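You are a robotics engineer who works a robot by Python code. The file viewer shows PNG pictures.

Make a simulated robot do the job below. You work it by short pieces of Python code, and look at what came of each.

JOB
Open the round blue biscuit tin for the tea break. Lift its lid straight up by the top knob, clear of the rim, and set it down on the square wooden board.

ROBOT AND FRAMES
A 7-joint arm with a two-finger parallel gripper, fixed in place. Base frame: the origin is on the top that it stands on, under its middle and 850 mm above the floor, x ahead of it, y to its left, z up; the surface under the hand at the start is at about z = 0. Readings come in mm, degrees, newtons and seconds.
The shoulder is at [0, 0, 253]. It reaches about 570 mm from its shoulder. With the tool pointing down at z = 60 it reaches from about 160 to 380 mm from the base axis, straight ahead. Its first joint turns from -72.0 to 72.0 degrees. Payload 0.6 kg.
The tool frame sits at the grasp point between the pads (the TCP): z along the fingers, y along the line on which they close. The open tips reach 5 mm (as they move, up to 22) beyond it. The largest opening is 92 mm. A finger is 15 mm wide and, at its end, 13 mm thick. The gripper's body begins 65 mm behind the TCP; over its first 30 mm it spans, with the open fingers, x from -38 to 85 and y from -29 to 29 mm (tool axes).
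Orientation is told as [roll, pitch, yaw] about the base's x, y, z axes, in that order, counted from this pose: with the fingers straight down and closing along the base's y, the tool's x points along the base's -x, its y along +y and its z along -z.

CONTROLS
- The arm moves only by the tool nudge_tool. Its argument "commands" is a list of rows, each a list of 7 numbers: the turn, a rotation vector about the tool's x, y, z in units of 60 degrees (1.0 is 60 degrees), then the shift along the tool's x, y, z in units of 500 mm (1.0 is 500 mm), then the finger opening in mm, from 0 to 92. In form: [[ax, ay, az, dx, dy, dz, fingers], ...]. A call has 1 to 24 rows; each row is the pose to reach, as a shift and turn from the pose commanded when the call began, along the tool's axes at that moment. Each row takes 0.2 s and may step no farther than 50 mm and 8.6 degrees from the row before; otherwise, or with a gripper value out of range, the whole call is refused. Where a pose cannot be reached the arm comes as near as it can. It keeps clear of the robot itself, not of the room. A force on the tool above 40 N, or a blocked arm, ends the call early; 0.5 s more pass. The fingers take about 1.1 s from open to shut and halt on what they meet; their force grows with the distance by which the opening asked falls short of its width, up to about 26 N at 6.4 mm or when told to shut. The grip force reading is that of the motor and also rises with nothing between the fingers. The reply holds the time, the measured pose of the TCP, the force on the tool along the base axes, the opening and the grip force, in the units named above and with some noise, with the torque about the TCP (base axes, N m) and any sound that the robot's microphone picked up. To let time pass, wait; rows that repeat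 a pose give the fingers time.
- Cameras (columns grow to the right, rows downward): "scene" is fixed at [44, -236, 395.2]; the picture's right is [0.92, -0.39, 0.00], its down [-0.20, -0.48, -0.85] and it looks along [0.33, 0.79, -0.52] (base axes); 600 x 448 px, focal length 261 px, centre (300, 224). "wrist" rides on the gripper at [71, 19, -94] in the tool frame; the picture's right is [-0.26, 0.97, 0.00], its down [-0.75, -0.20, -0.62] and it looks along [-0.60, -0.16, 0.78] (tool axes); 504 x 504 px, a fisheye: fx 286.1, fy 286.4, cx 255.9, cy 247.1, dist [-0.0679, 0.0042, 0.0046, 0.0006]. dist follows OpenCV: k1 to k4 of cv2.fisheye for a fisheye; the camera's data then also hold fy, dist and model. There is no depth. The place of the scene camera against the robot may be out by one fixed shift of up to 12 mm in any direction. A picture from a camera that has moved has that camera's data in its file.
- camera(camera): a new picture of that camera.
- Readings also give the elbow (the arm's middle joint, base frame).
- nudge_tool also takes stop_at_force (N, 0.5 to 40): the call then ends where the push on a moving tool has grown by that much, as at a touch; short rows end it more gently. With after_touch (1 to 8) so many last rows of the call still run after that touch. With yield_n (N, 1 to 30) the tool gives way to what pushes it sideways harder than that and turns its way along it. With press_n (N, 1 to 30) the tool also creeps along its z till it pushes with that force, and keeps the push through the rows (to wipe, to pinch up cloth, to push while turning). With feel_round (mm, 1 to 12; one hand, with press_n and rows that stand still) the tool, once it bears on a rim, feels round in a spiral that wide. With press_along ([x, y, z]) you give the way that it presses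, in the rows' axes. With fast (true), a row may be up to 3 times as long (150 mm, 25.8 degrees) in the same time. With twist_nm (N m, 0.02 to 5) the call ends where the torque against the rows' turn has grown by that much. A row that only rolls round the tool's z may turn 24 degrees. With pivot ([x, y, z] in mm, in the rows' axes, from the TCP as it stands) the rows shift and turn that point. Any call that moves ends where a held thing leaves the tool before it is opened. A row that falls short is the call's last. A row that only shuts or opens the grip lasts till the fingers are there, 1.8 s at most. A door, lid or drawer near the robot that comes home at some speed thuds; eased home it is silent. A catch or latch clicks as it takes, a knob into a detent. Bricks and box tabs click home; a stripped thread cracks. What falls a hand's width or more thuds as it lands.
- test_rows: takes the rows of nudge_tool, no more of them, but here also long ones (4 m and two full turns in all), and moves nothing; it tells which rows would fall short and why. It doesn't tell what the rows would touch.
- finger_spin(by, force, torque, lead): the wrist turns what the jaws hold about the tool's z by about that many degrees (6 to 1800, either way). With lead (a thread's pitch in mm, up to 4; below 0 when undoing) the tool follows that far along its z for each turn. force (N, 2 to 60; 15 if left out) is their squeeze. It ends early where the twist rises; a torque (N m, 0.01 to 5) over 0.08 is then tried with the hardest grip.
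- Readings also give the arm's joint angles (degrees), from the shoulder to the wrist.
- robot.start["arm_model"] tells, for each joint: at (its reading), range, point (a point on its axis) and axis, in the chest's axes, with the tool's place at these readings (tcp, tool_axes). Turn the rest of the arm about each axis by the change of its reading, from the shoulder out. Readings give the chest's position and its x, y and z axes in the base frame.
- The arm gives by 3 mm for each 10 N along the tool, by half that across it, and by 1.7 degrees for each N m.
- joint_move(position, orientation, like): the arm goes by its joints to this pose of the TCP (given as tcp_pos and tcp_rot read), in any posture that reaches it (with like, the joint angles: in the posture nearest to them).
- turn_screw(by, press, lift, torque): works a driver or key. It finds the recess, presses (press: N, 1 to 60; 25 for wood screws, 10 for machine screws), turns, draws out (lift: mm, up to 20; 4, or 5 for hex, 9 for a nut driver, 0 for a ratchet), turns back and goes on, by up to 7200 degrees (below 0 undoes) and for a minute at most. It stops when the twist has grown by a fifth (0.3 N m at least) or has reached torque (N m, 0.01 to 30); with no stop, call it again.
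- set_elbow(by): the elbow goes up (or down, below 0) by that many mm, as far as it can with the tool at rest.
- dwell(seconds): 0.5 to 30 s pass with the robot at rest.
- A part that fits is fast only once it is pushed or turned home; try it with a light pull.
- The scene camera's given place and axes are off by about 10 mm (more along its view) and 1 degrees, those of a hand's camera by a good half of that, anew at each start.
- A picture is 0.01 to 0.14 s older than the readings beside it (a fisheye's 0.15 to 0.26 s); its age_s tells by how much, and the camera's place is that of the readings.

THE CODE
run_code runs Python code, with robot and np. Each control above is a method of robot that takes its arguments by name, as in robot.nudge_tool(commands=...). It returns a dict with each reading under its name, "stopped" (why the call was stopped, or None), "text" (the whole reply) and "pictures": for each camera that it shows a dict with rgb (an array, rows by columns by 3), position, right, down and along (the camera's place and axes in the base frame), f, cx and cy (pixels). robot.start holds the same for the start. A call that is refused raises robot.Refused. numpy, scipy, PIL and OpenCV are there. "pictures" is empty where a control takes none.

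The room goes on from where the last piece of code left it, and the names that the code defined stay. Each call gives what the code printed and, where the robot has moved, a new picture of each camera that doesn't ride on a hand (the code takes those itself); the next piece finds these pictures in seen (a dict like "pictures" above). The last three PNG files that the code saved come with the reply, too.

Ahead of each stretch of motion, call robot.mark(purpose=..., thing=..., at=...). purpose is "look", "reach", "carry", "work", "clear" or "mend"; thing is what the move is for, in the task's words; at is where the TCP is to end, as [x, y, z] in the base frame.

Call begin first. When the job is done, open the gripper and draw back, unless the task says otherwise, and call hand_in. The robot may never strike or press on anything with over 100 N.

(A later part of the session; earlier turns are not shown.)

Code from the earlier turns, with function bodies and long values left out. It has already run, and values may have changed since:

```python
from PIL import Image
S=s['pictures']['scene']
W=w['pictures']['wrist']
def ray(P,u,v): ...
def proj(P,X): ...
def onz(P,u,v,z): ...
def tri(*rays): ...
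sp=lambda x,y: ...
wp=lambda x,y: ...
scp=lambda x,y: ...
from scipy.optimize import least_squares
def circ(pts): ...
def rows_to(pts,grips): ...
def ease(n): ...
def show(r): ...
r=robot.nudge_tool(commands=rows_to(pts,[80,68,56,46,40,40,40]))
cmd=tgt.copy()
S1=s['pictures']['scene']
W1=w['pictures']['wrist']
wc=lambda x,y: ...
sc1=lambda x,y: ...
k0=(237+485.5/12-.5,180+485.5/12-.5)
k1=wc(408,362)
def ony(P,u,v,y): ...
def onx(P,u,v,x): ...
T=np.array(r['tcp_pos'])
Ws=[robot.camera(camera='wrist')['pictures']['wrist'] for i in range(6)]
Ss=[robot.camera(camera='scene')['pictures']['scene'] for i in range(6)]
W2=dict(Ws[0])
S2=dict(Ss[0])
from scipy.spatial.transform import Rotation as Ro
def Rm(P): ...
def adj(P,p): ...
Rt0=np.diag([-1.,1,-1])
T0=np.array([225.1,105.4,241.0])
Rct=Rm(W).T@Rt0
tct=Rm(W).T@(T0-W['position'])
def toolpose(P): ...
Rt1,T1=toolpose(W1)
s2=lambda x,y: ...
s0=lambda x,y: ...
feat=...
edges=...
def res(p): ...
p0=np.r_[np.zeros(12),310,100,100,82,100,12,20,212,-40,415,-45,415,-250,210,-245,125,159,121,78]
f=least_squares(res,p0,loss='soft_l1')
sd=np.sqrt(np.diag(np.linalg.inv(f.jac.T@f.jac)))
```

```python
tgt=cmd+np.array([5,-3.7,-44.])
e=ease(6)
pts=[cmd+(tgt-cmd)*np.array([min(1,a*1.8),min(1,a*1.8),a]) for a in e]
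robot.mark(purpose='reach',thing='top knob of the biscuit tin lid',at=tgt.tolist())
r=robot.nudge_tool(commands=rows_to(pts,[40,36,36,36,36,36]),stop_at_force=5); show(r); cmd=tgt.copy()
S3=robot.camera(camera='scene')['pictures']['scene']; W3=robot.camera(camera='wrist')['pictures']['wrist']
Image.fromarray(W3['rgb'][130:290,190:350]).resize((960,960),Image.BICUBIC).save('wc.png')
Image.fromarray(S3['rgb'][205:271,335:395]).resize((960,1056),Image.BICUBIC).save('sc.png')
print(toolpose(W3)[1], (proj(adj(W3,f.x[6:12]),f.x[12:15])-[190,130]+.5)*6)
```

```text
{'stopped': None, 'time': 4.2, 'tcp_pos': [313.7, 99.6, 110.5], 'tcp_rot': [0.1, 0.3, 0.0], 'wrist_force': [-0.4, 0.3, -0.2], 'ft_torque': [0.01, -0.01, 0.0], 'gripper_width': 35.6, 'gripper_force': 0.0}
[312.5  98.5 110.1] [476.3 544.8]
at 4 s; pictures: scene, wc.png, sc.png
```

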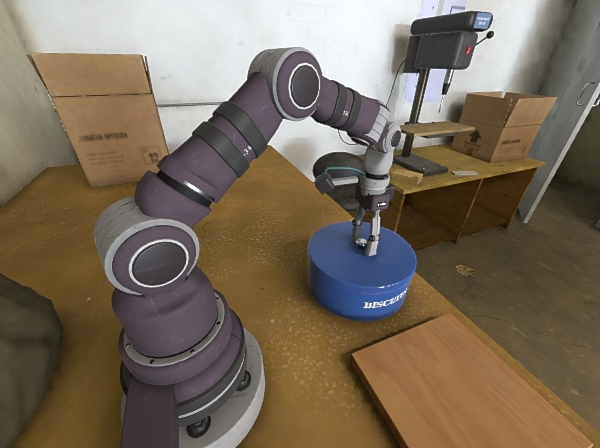

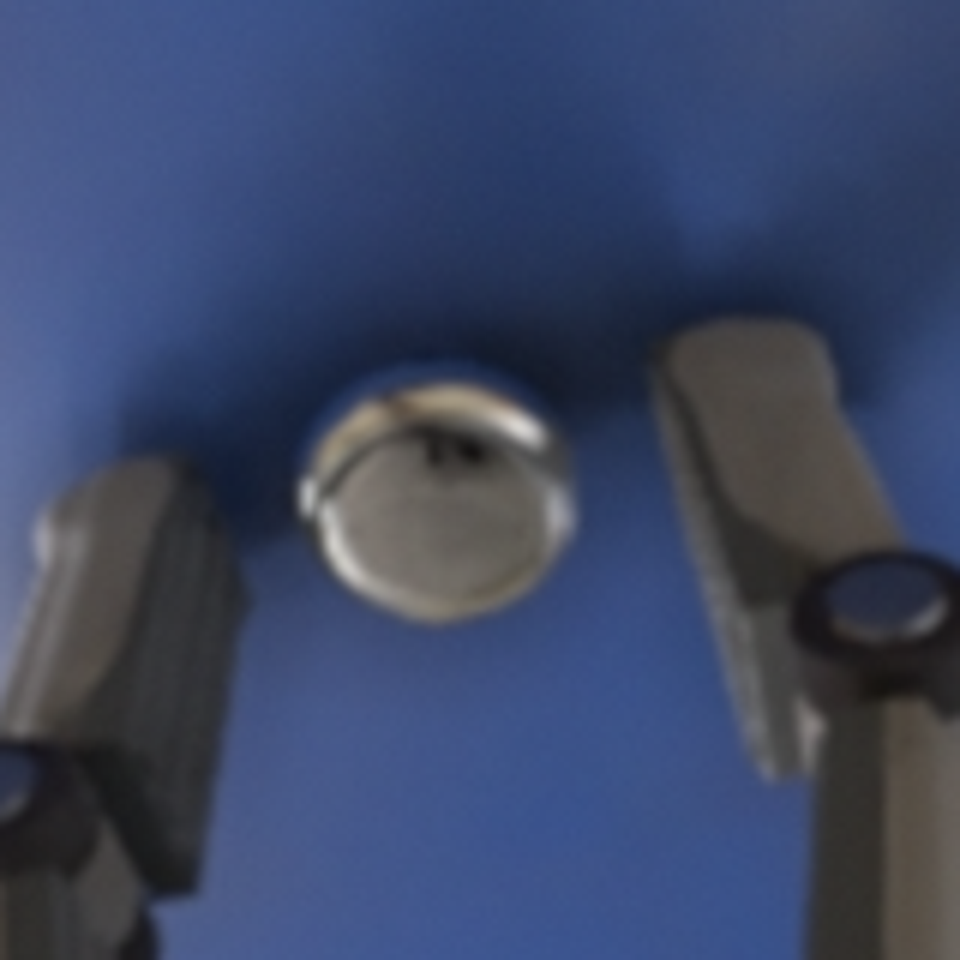

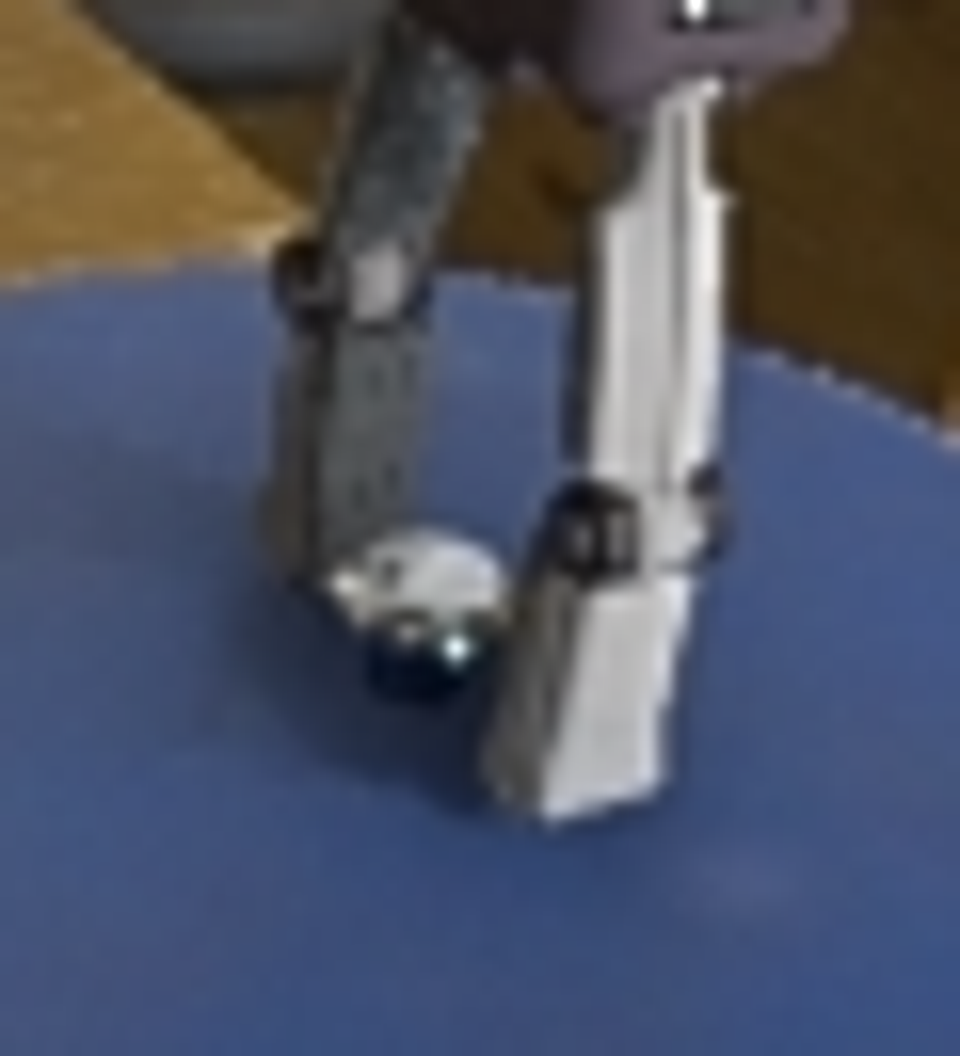

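```python
R3,T3=toolpose(W3); A=adj(W3,f.x[6:12]); Sa=adj(S,f.x[:6])
for dz in (6,8,10,12,14): print(dz,R3.T@(onz(A,*wc(440,512),T3[2]-dz)-T3))
s3=lambda x,y:(335+(x+.5)/16-.5,205+(y+.5)/16-.5)
print('near tip now',ony(Sa,*s3(603,811),100.5-29),' before',ony(Sa,*s2(592,730),104.3-31),'knob',ony(Sa,*s2(425,810),101),'stem foot',ony(Sa,*s2(415,912),101))
```

```text
6 [6.3 1.1 6. ]
8 [5.  0.8 8. ]
10 [ 3.8  0.5 10. ]
12 [ 2.6  0.3 12. ]
14 [ 1.3  0.  14. ]
near tip now [316.3  71.5  88.2]  before [307.5  73.3 133.4] knob [309.8 101.  103.5] stem foot [310.9 101.   88.3]
at 4 s; pictures: none, as the robot has not moved
```

```python
tgt=cmd+np.array([-4.5,0.6,0.5])
robot.mark(purpose='reach',thing='top knob of the biscuit tin lid',at=tgt.tolist())
r=robot.nudge_tool(commands=rows_to([cmd+(tgt-cmd)*.7,tgt,tgt],[33,28,0])); show(r); cmd=tgt.copy()
S4=robot.camera(camera='scene')['pictures']['scene']; W4=robot.camera(camera='wrist')['pictures']['wrist']
Image.fromarray(W4['rgb'][130:290,190:350]).resize((960,960),Image.BICUBIC).save('wc.png')
Image.fromarray(S4['rgb'][205:271,335:395]).resize((960,1056),Image.BICUBIC).save('sc.png')
```

```text
{'stopped': None, 'time': 5.6, 'tcp_pos': [308.4, 100.1, 112.1], 'tcp_rot': [0.1, 0.2, 0.1], 'wrist_force': [-0.3, 1.2, -0.5], 'ft_torque': [0.0, 0.05, 0.07], 'gripper_width': 20.8, 'gripper_force': 25.7}
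at 6 s; pictures: scene, wc.png, sc.png
```

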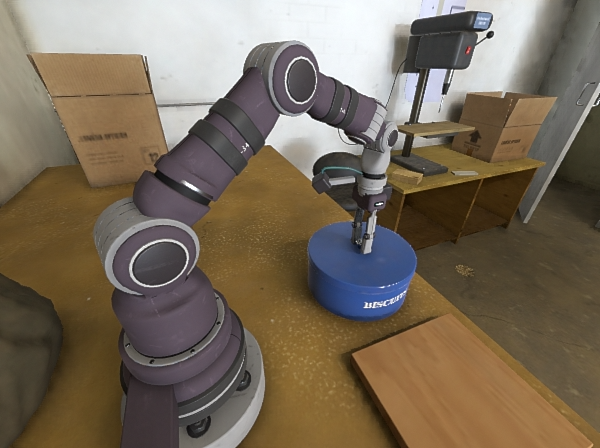

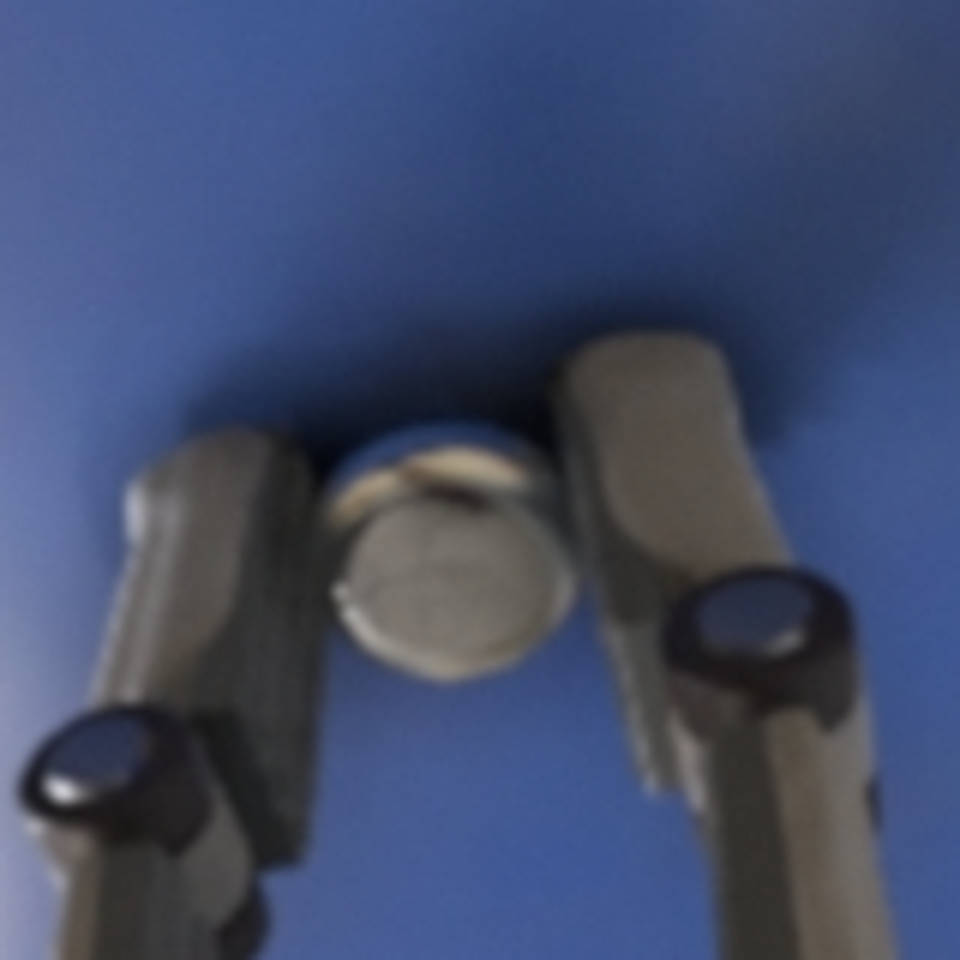

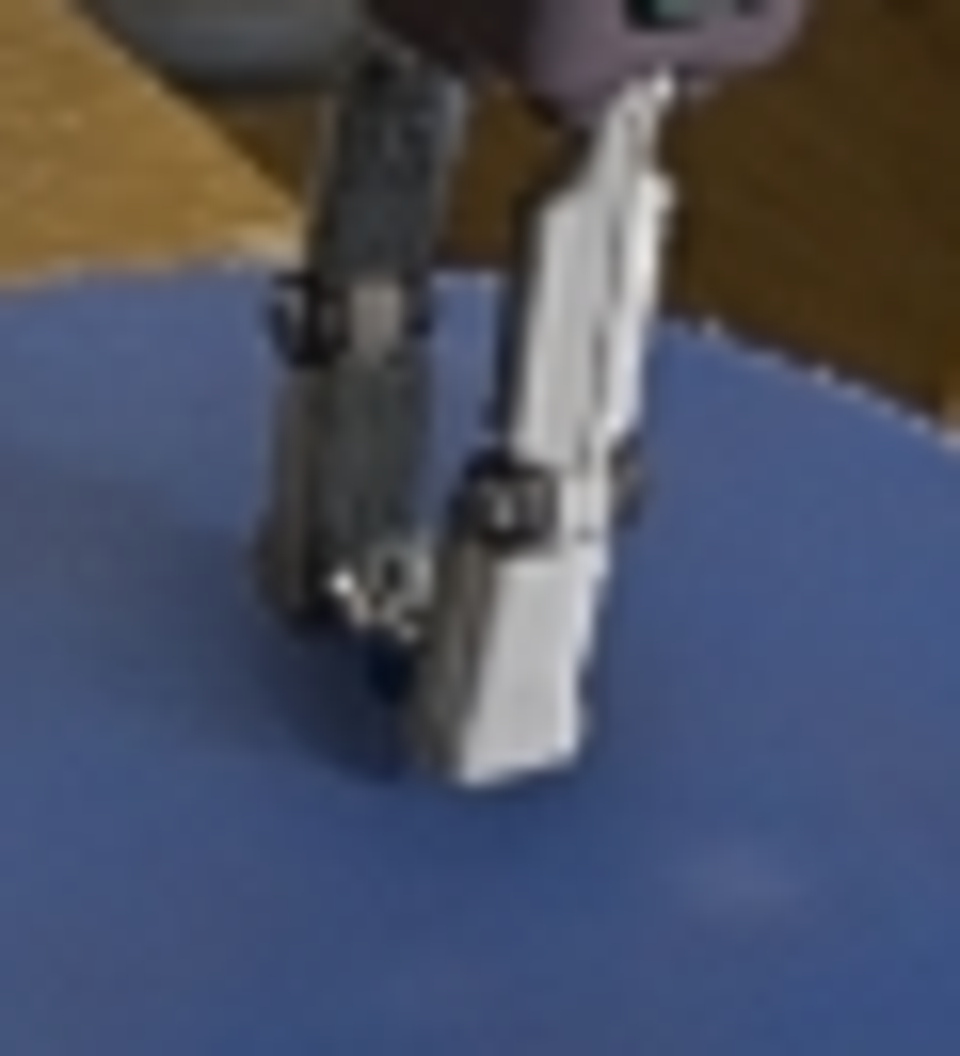

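```python
tgt=cmd+np.array([0,0,55.])
robot.mark(purpose='carry',thing='lid of the biscuit tin',at=tgt.tolist())
pts=[cmd+[0,0,d] for d in (1.5,4,8,13,19,27,37,47,53,55)]
r=robot.nudge_tool(commands=rows_to(pts,[0]*len(pts))); print(r['text']); cmd=tgt.copy()
S5=robot.camera(camera='scene')['pictures']['scene']; W5=robot.camera(camera='wrist')['pictures']['wrist']
Image.fromarray(np.hstack([W4['rgb'],W5['rgb']])).save('wc.png')
Image.fromarray(S5['rgb'][170:335,285:450]).resize((990,990),Image.BICUBIC).save('sc.png')
```

```text
time: 8.0
tcp_pos: [308.6, 102.1, 166.0]
tcp_rot: [0.1, 0.3, 0.1]
wrist_force: [-0.3, 0.5, -0.5]
ft_torque: [0.01, 0.03, 0.0]
gripper_width: 20.8
gripper_force: 25.6
joint angles: [-18.4, 39.5, -0.7, 67.8, -1.8, 73.0, 19.5]
elbow: [133.5, 41.9, 385.5]
joints allow a turn about the tool's z of: [220.0, -260.0]
chest position: [-0.6, -0.4, 253.9]
chest axes: [[1.0, 0.0, 0.0], [0.0, 1.0, 0.0], [0.0, 0.0, 1.0]]
heard: pop
at 8 s; pictures: scene, wc.png, sc.png
```

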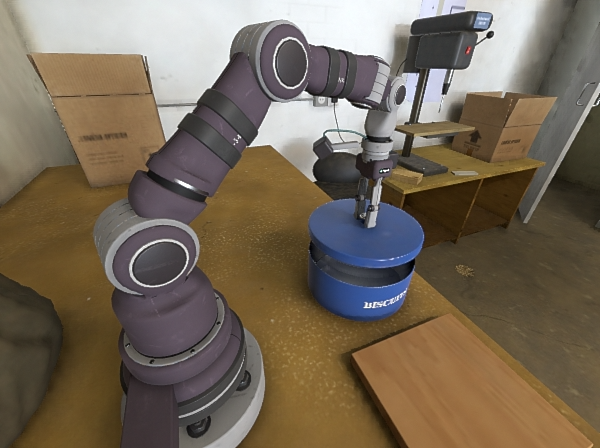

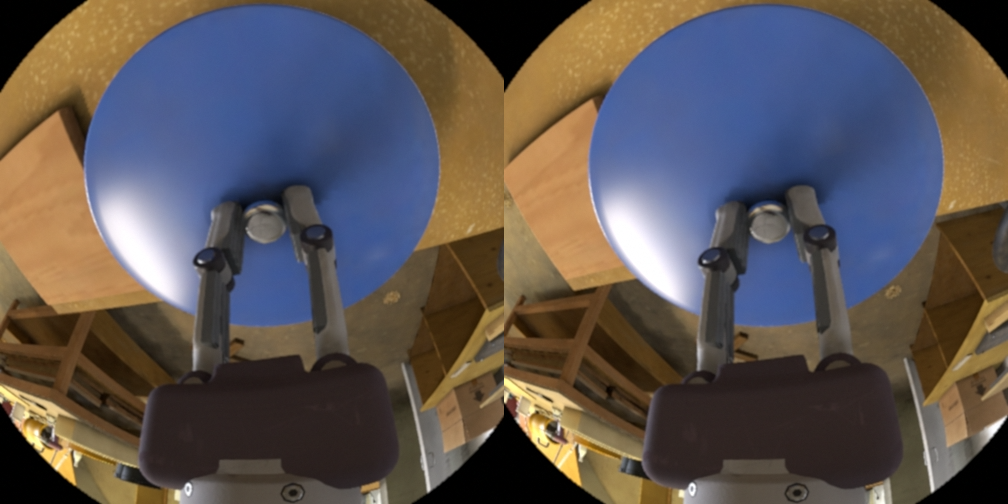

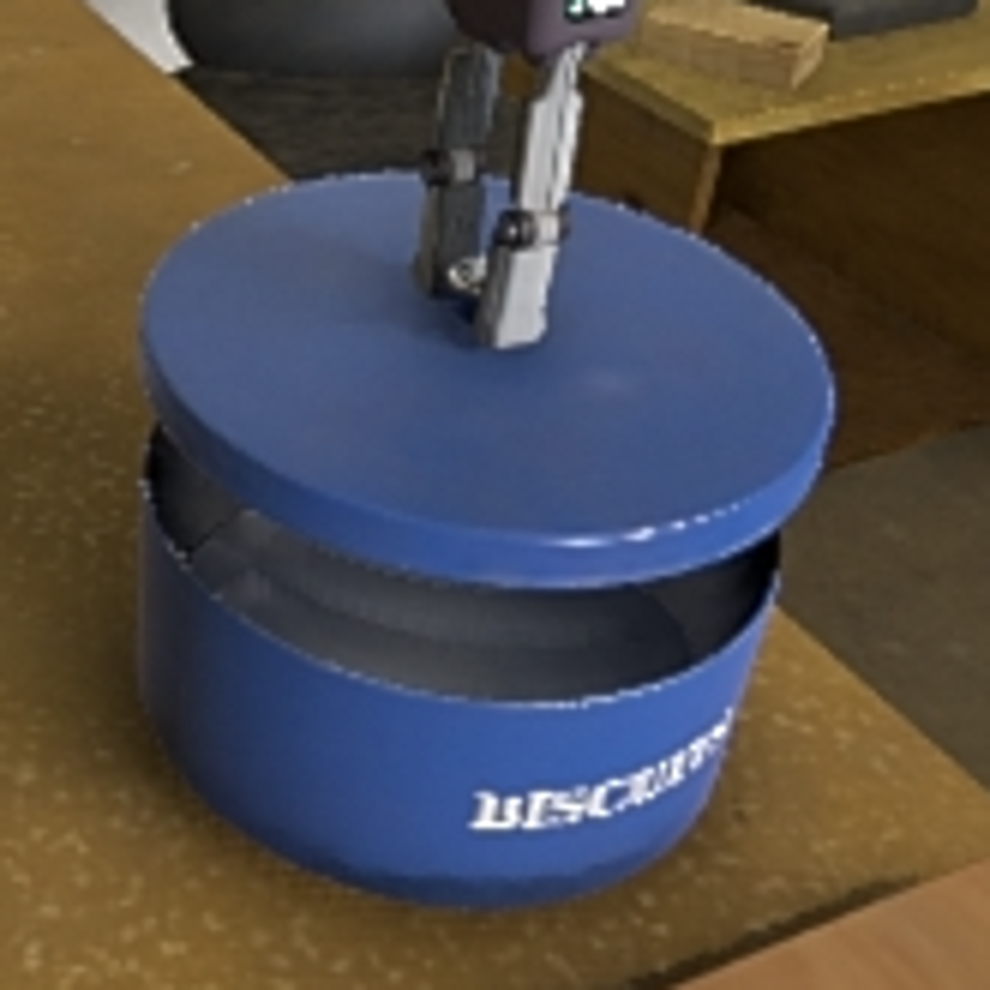

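```python
tgt=np.array([313,-138.5,78.])
sm=lambda t:(lambda u:u*u*(3-2*u))(np.clip(t,0,1))
n=16
pts=[cmd+(tgt-cmd)*np.array([sm(i/12),sm(i/12),sm((i-8.5)/7.5)]) for i in range(1,n+1)]
print(np.array(pts))
robot.mark(purpose='carry',thing='lid of the biscuit tin, to the square wooden board',at=tgt.tolist())
r=robot.nudge_tool(commands=rows_to(pts,[0]*n)); print(r['text']); cmd=tgt.copy()
S6=robot.camera(camera='scene')['pictures']['scene']; W6=robot.camera(camera='wrist')['pictures']['wrist']
Image.fromarray(W6['rgb']).resize((1008,1008),Image.LANCZOS).save('w.png')
Image.fromarray(S6['rgb'][208:448,330:600]).resize((1080,960),Image.BICUBIC).save('sc.png')
```

```text
[[ 308.6   96.2  166.5]
 [ 308.8   83.2  166.5]
 [ 309.2   63.5  166.5]
 [ 309.7   38.8  166.5]
 [ 310.2   10.8  166.5]
 [ 310.8  -18.8  166.5]
 [ 311.3  -48.4  166.5]
 [ 311.8  -76.4  166.5]
 [ 312.3 -101.1  165.4]
 [ 312.7 -120.8  157.3]
 [ 312.9 -133.8  143.6]
 [ 313.  -138.5  126.7]
 [ 313.  -138.5  109.2]
 [ 313.  -138.5   93.5]
 [ 313.  -138.5   82.3]
 [ 313.  -138.5   78. ]]
time: 11.6
tcp_pos: [310.9, -138.2, 81.0]
tcp_rot: [0.1, 0.3, 0.0]
wrist_force: [-0.9, -0.5, -0.4]
ft_torque: [0.01, 0.0, 0.01]
gripper_width: 20.8
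gripper_force: 25.5
joint angles: [19.9, 55.5, -12.3, 65.8, -19.0, 58.2, -10.6]
elbow: [158.7, -60.2, 343.8]
joints allow a turn about the tool's z of: [260.0, -210.0]
chest position: [-0.6, -0.4, 253.9]
chest axes: [[1.0, 0.0, 0.0], [0.0, 1.0, 0.0], [0.0, 0.0, 1.0]]
at 12 s; pictures: scene, w.png, sc.png
```

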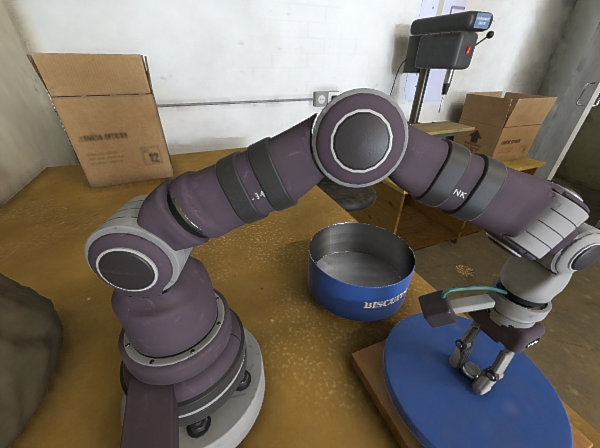

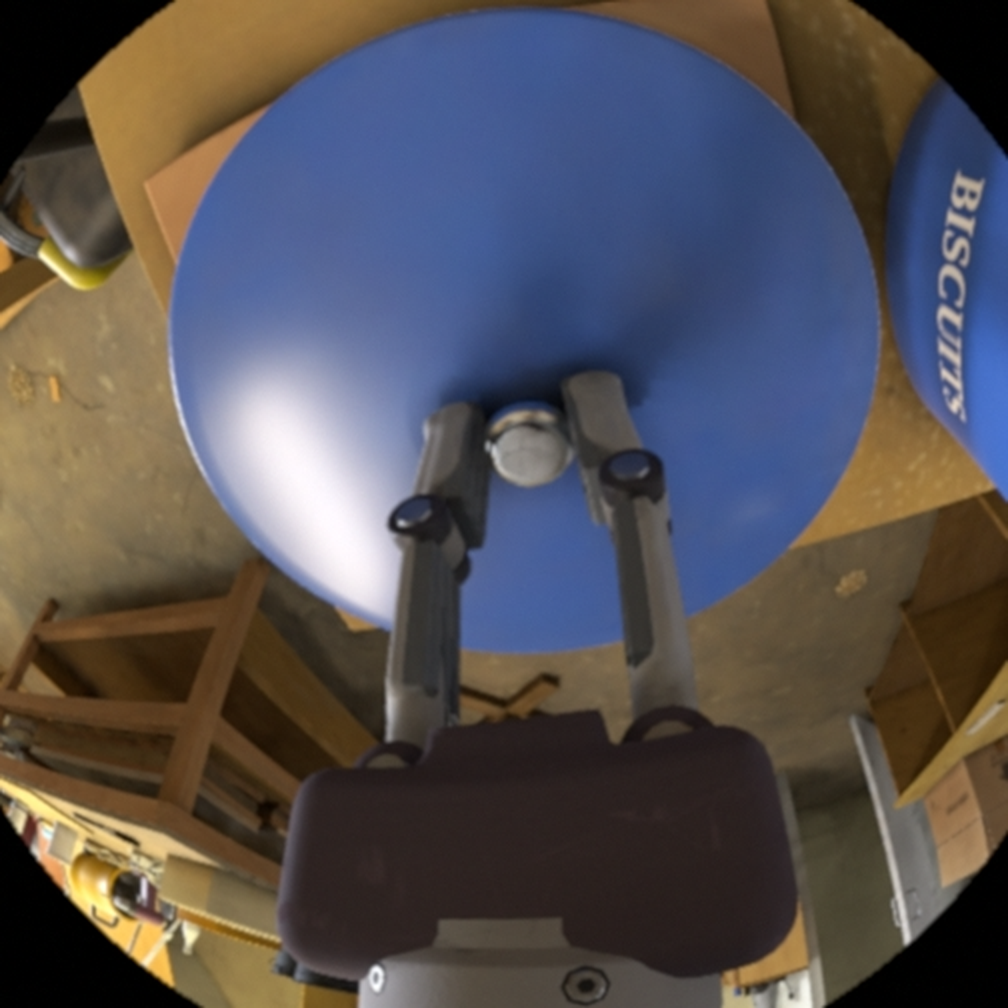

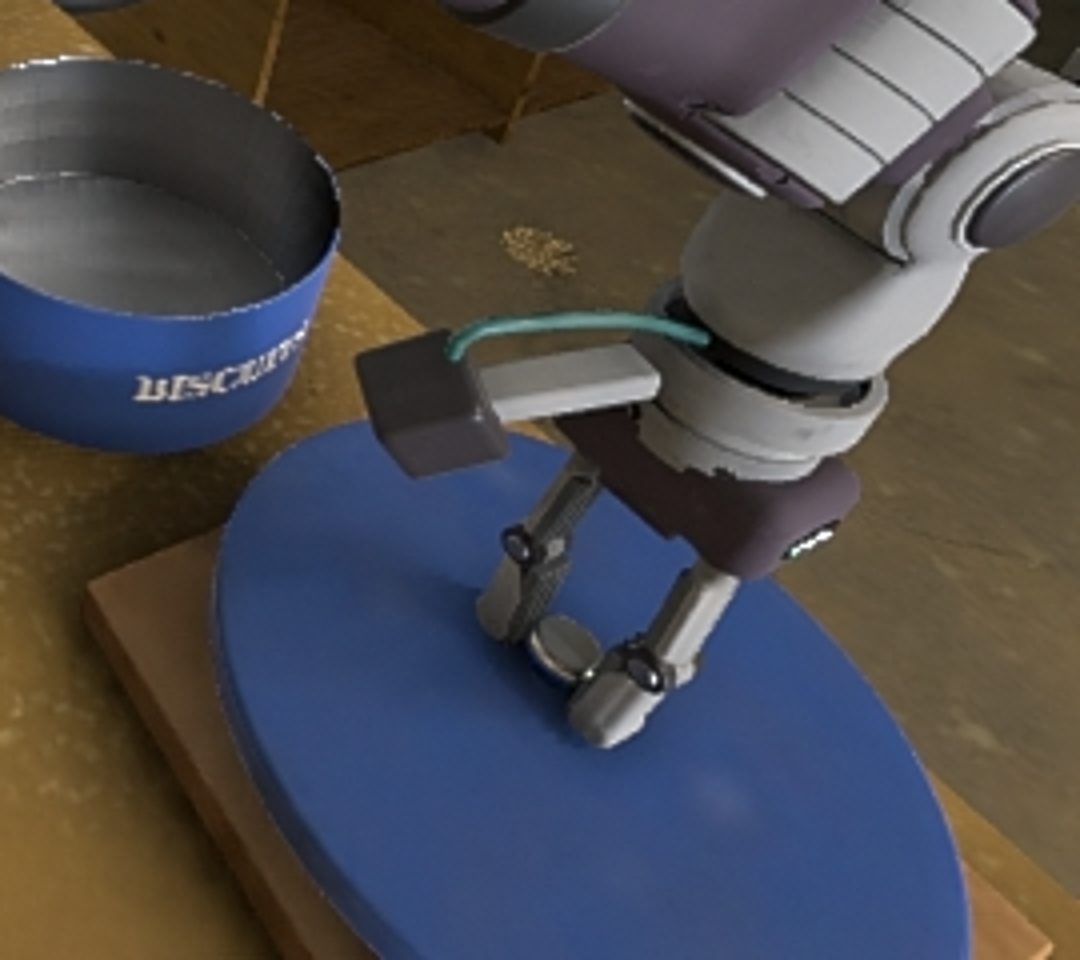

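```python
S6=robot.camera(camera='scene')['pictures']['scene']; W6=robot.camera(camera='wrist')['pictures']['wrist']
A6=adj(W6,f.x[6:12]); R6,T6=toolpose(W6); print(T6)
s6=lambda x,y:(330+(x+.5)/4-.5,208+(y+.5)/4-.5)
for z in (50,53,56,59):
    print(z,circ([onz(A6,*wp(*p),z) for p in [(525,8),(170,320),(880,320),(530,652),(272,105),(795,120),(262,558),(790,548)]]),
      circ([onz(Sa,*s6(*p),z) for p in [(217,580),(260,470),(365,421),(560,447),(780,587),(930,775),(970,920),(330,880),(250,735)]]))
for z in (10,13,16):
    print(z,[onz(A6,*wp(*p),z) for p in [(146,182),(268,107),(600,2),(768,3),(793,115),(175,262)]])
    print(z,[onz(Sa,*s6(*p),z) for p in [(88,584),(1052,948),(310,950),(935,777)]],onz(Sa,*sp(1124,784),z))
```

```text
[ 309.  -139.5   80.6]
50 (array([ 313.3, -139.6,  101.7]), np.float64(1.5525692139461853)) (array([ 316.2, -138.1,  101.3]), np.float64(1.2780162669593977))
53 (array([ 311.6, -139.3,   99.2]), np.float64(1.5152642899621753)) (array([ 313.8, -138.8,  100.4]), np.float64(1.2666560426411166))
56 (array([ 309.9, -138.9,   96.8]), np.float64(1.4779593632676153)) (array([ 311.5, -139.5,   99.5]), np.float64(1.2552958145793411))
59 (array([ 308.1, -138.6,   94.3]), np.float64(1.4406544378400525)) (array([ 309.2, -140.1,   98.6]), np.float64(1.243935587250789))
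10 [array([ 211.1, -241. ,   10. ]), array([ 210. , -190.6,   10. ]), array([208.1, -91.5,  10. ]), array([210.2, -39.7,  10. ]), array([249.4, -40.3,  10. ]), array([ 243.5, -241.9,   10. ])]
10 [array([216.1, -37.1,  10. ]), array([ 418.1, -239. ,   10. ]), array([ 216.4, -156.8,   10. ]), array([ 439., -199.,   10.])] [416.1 -38.1  10. ]
13 [array([ 211.6, -238.9,   13. ]), array([ 210.6, -189.4,   13. ]), array([208.7, -92.1,  13. ]), array([210.8, -41.3,  13. ]), array([249.2, -41.8,  13. ]), array([ 243.4, -239.7,   13. ])]
13 [array([214.8, -38.5,  13. ]), array([ 415.2, -238.8,   13. ]), array([ 215.1, -157.3,   13. ]), array([ 435.9, -199.2,   13. ])] [413.2 -39.5  13. ]
16 [array([ 212.2, -236.8,   16. ]), array([ 211.2, -188.2,   16. ]), array([209.3, -92.8,  16. ]), array([211.4, -42.8,  16. ]), array([249.1, -43.4,  16. ]), array([ 243.4, -237.6,   16. ])]
16 [array([213.5, -40. ,  16. ]), array([ 412.3, -238.6,   16. ]), array([ 213.8, -157.8,   16. ]), array([ 432.9, -199.3,   16. ])] [410.3 -40.9  16. ]
at 12 s; pictures: none, as the robot has not moved
```

```python
robot.mark(purpose='carry',thing='lid of the biscuit tin, onto the square wooden board',at=[313.5,-138.5,58])
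ds=[4,8,12,15,17,19,21,23,25,27,29]
pts=[cmd+[0.5,0,-d] for d in ds]
r=robot.nudge_tool(commands=rows_to(pts,[0]*len(pts)),stop_at_force=3); print(r['text'])
S7=robot.camera(camera='scene')['pictures']['scene']; W7=robot.camera(camera='wrist')['pictures']['wrist']
Image.fromarray(W7['rgb']).resize((1008,1008),Image.LANCZOS).save('w.png')
Image.fromarray(S7['rgb'][208:448,330:600]).resize((1080,960),Image.BICUBIC).save('sc.png')
```

```text
time: 13.5
tcp_pos: [313.1, -139.4, 61.8]
tcp_rot: [0.0, 0.3, 0.1]
wrist_force: [-0.9, -0.3, 0.7]
ft_torque: [0.14, 0.01, 0.01]
gripper_width: 20.8
gripper_force: 26.0
joint angles: [19.8, 59.4, -12.2, 64.7, -18.4, 55.4, -10.9]
elbow: [162.2, -63.3, 333.3]
joints allow a turn about the tool's z of: [260.0, -210.0]
chest position: [-0.6, -0.4, 253.9]
chest axes: [[1.0, 0.0, 0.0], [0.0, 1.0, 0.0], [0.0, 0.0, 1.0]]
stopped in row 7: the force on the tool changed by as much as was asked; the commanded pose now lies on the row's line, as far along as the tool got
at 14 s; pictures: scene, w.png, sc.png
```

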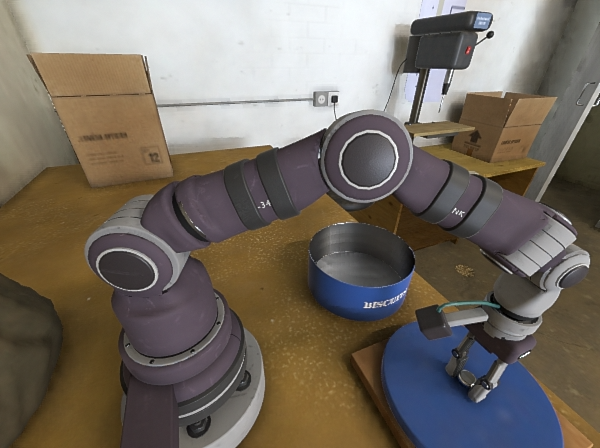

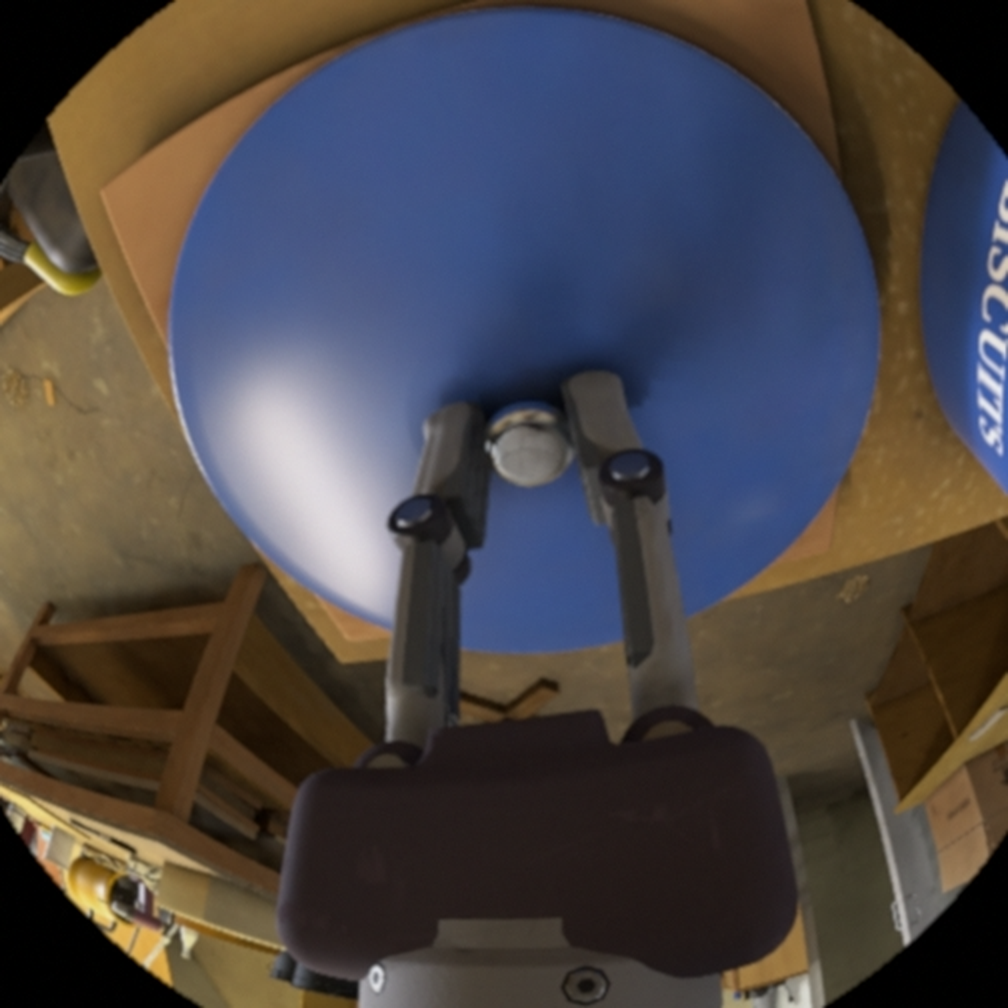

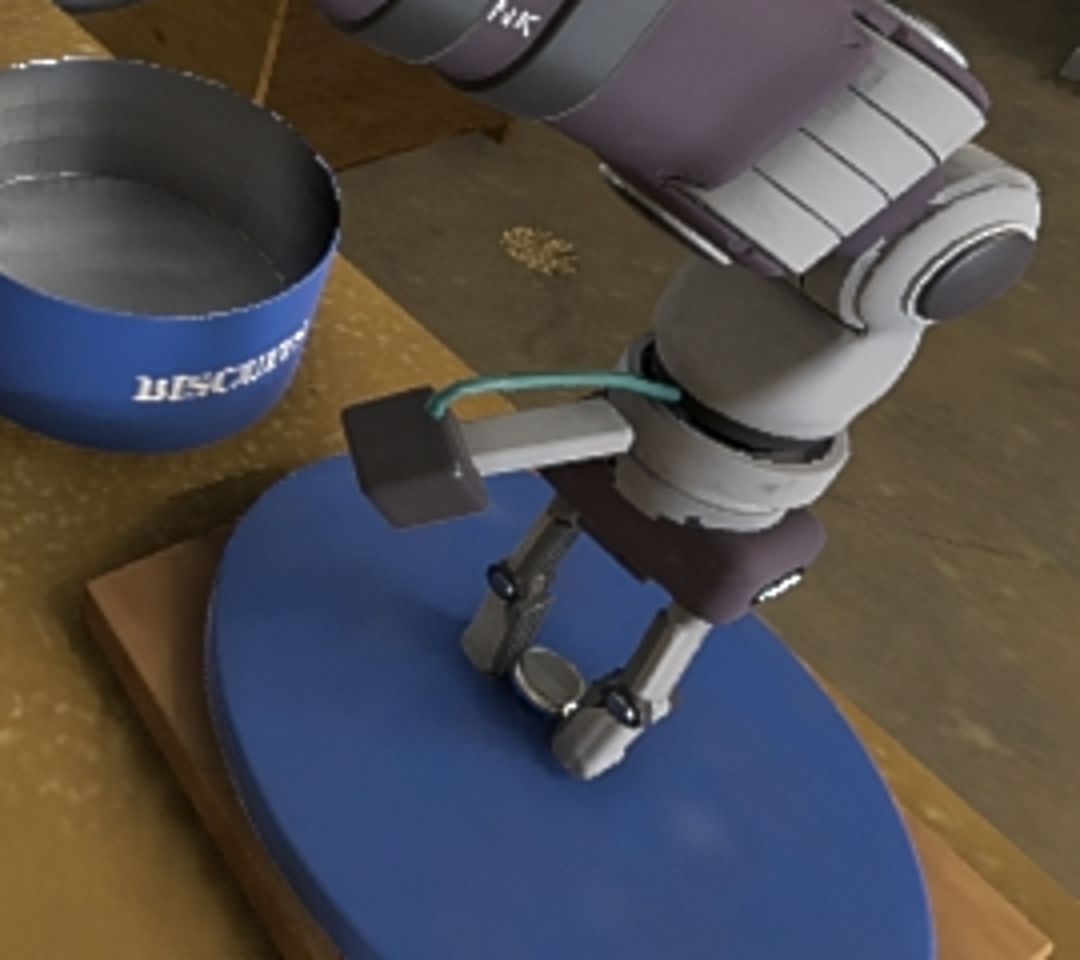

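```python
cmd=np.array([313.3,-138.5,61.])
robot.mark(purpose='clear',thing='lid of the biscuit tin',at=[313,-138.5,161])
dz=[0,3,12,30,55,80,95,100]; g=[40,46,54,60,60,60,60,60]
r=robot.nudge_tool(commands=rows_to([cmd+[0,0,d] for d in dz],g)); print(r['text']); cmd=cmd+[0,0,100]
S8=robot.camera(camera='scene')['pictures']['scene']; W8=robot.camera(camera='wrist')['pictures']['wrist']
Image.fromarray(W8['rgb']).resize((1008,1008),Image.LANCZOS).save('w.png')
Image.fromarray(np.hstack([S['rgb'][208:448,295:600],S8['rgb'][208:448,295:600]])).resize((1525,600),Image.BICUBIC).save('sc.png')
```

```text
time: 16.1
tcp_pos: [313.0, -138.6, 160.0]
tcp_rot: [0.0, 0.2, 0.1]
wrist_force: [-0.6, -0.2, 1.0]
ft_torque: [-0.01, 0.01, 0.0]
gripper_width: 59.9
gripper_force: 0.0
joint angles: [23.2, 47.1, -6.6, 56.3, -19.7, 76.2, -8.6]
elbow: [141.2, -62.1, 363.4]
joints allow a turn about the tool's z of: [260.0, -210.0]
chest position: [-0.6, -0.4, 253.9]
chest axes: [[1.0, 0.0, 0.0], [0.0, 1.0, 0.0], [0.0, 0.0, 1.0]]
at 16 s; pictures: scene, w.png, sc.png
```

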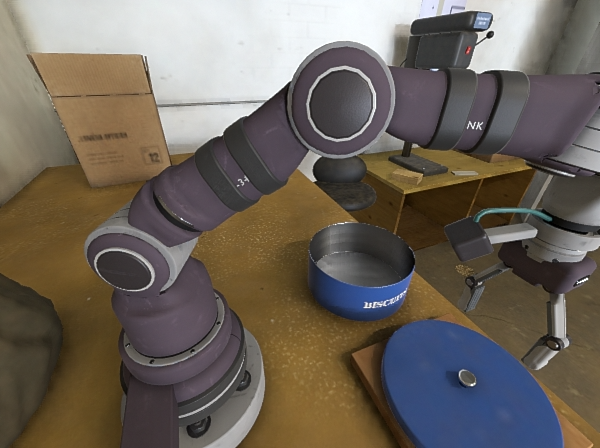

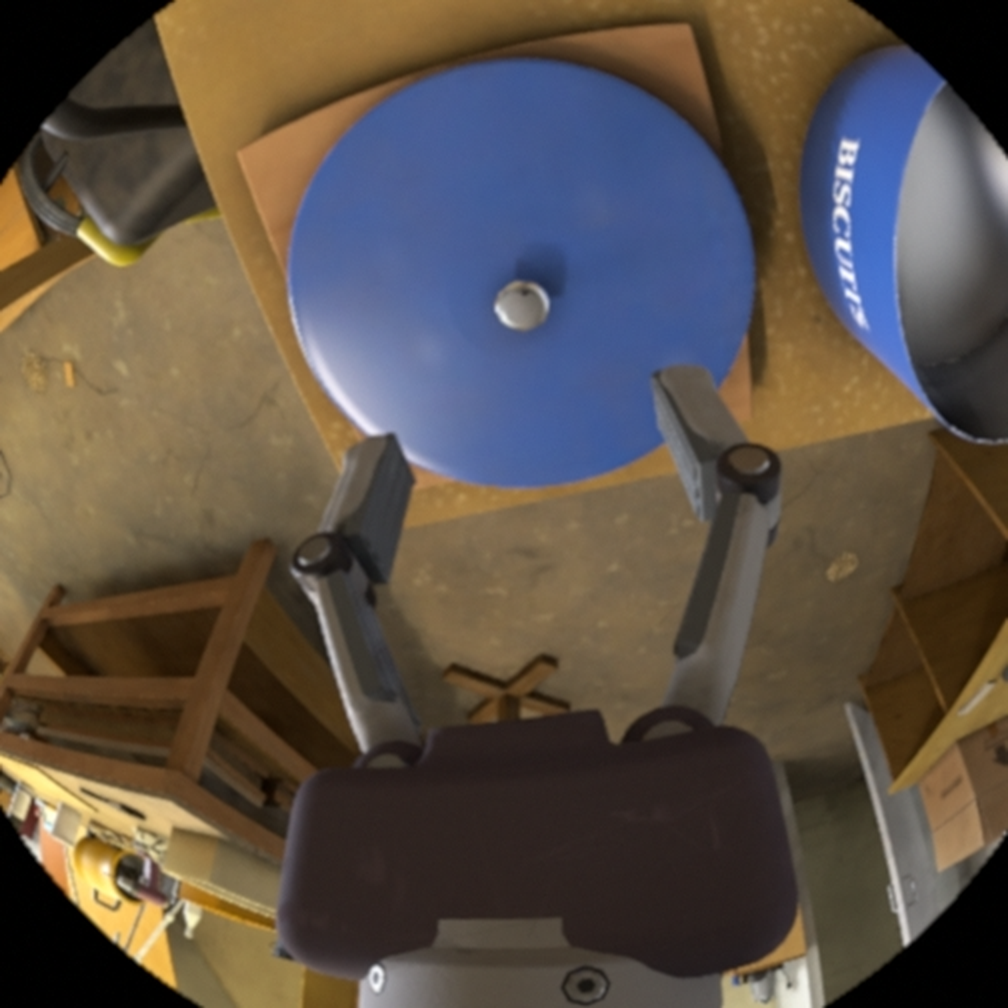

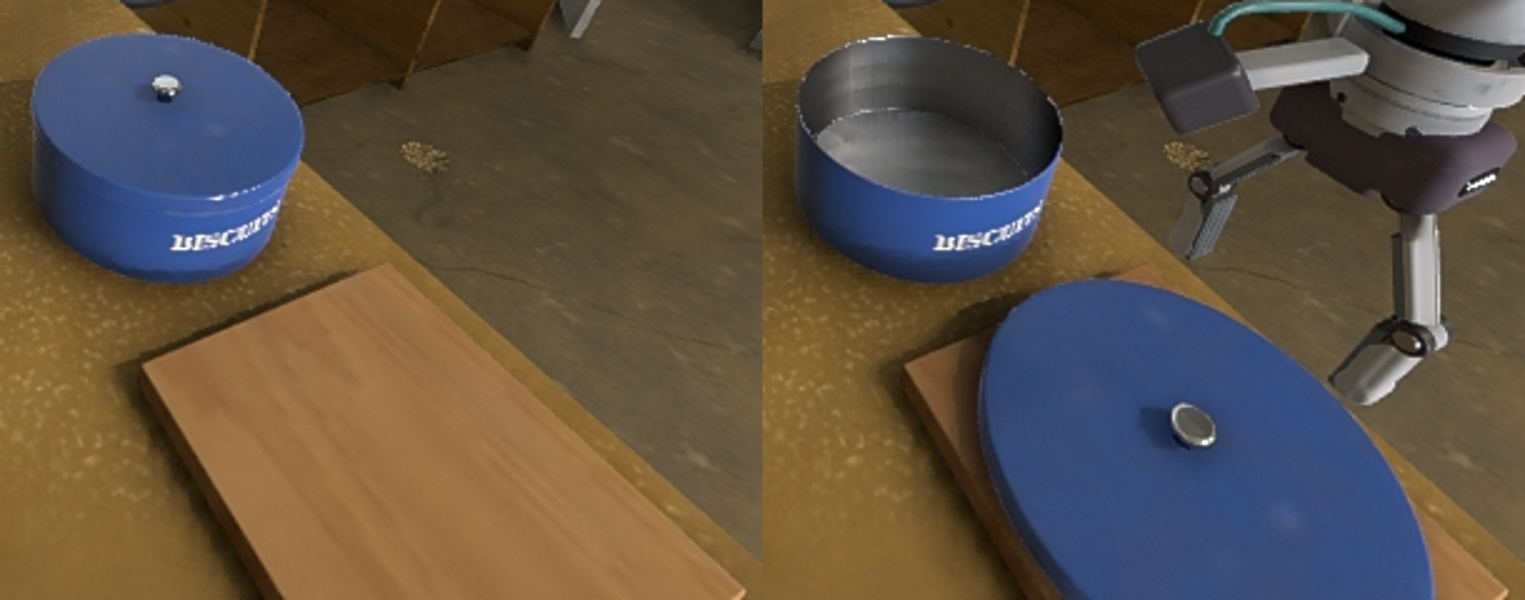

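Request:
hand_in()

```text
Handed in.
```

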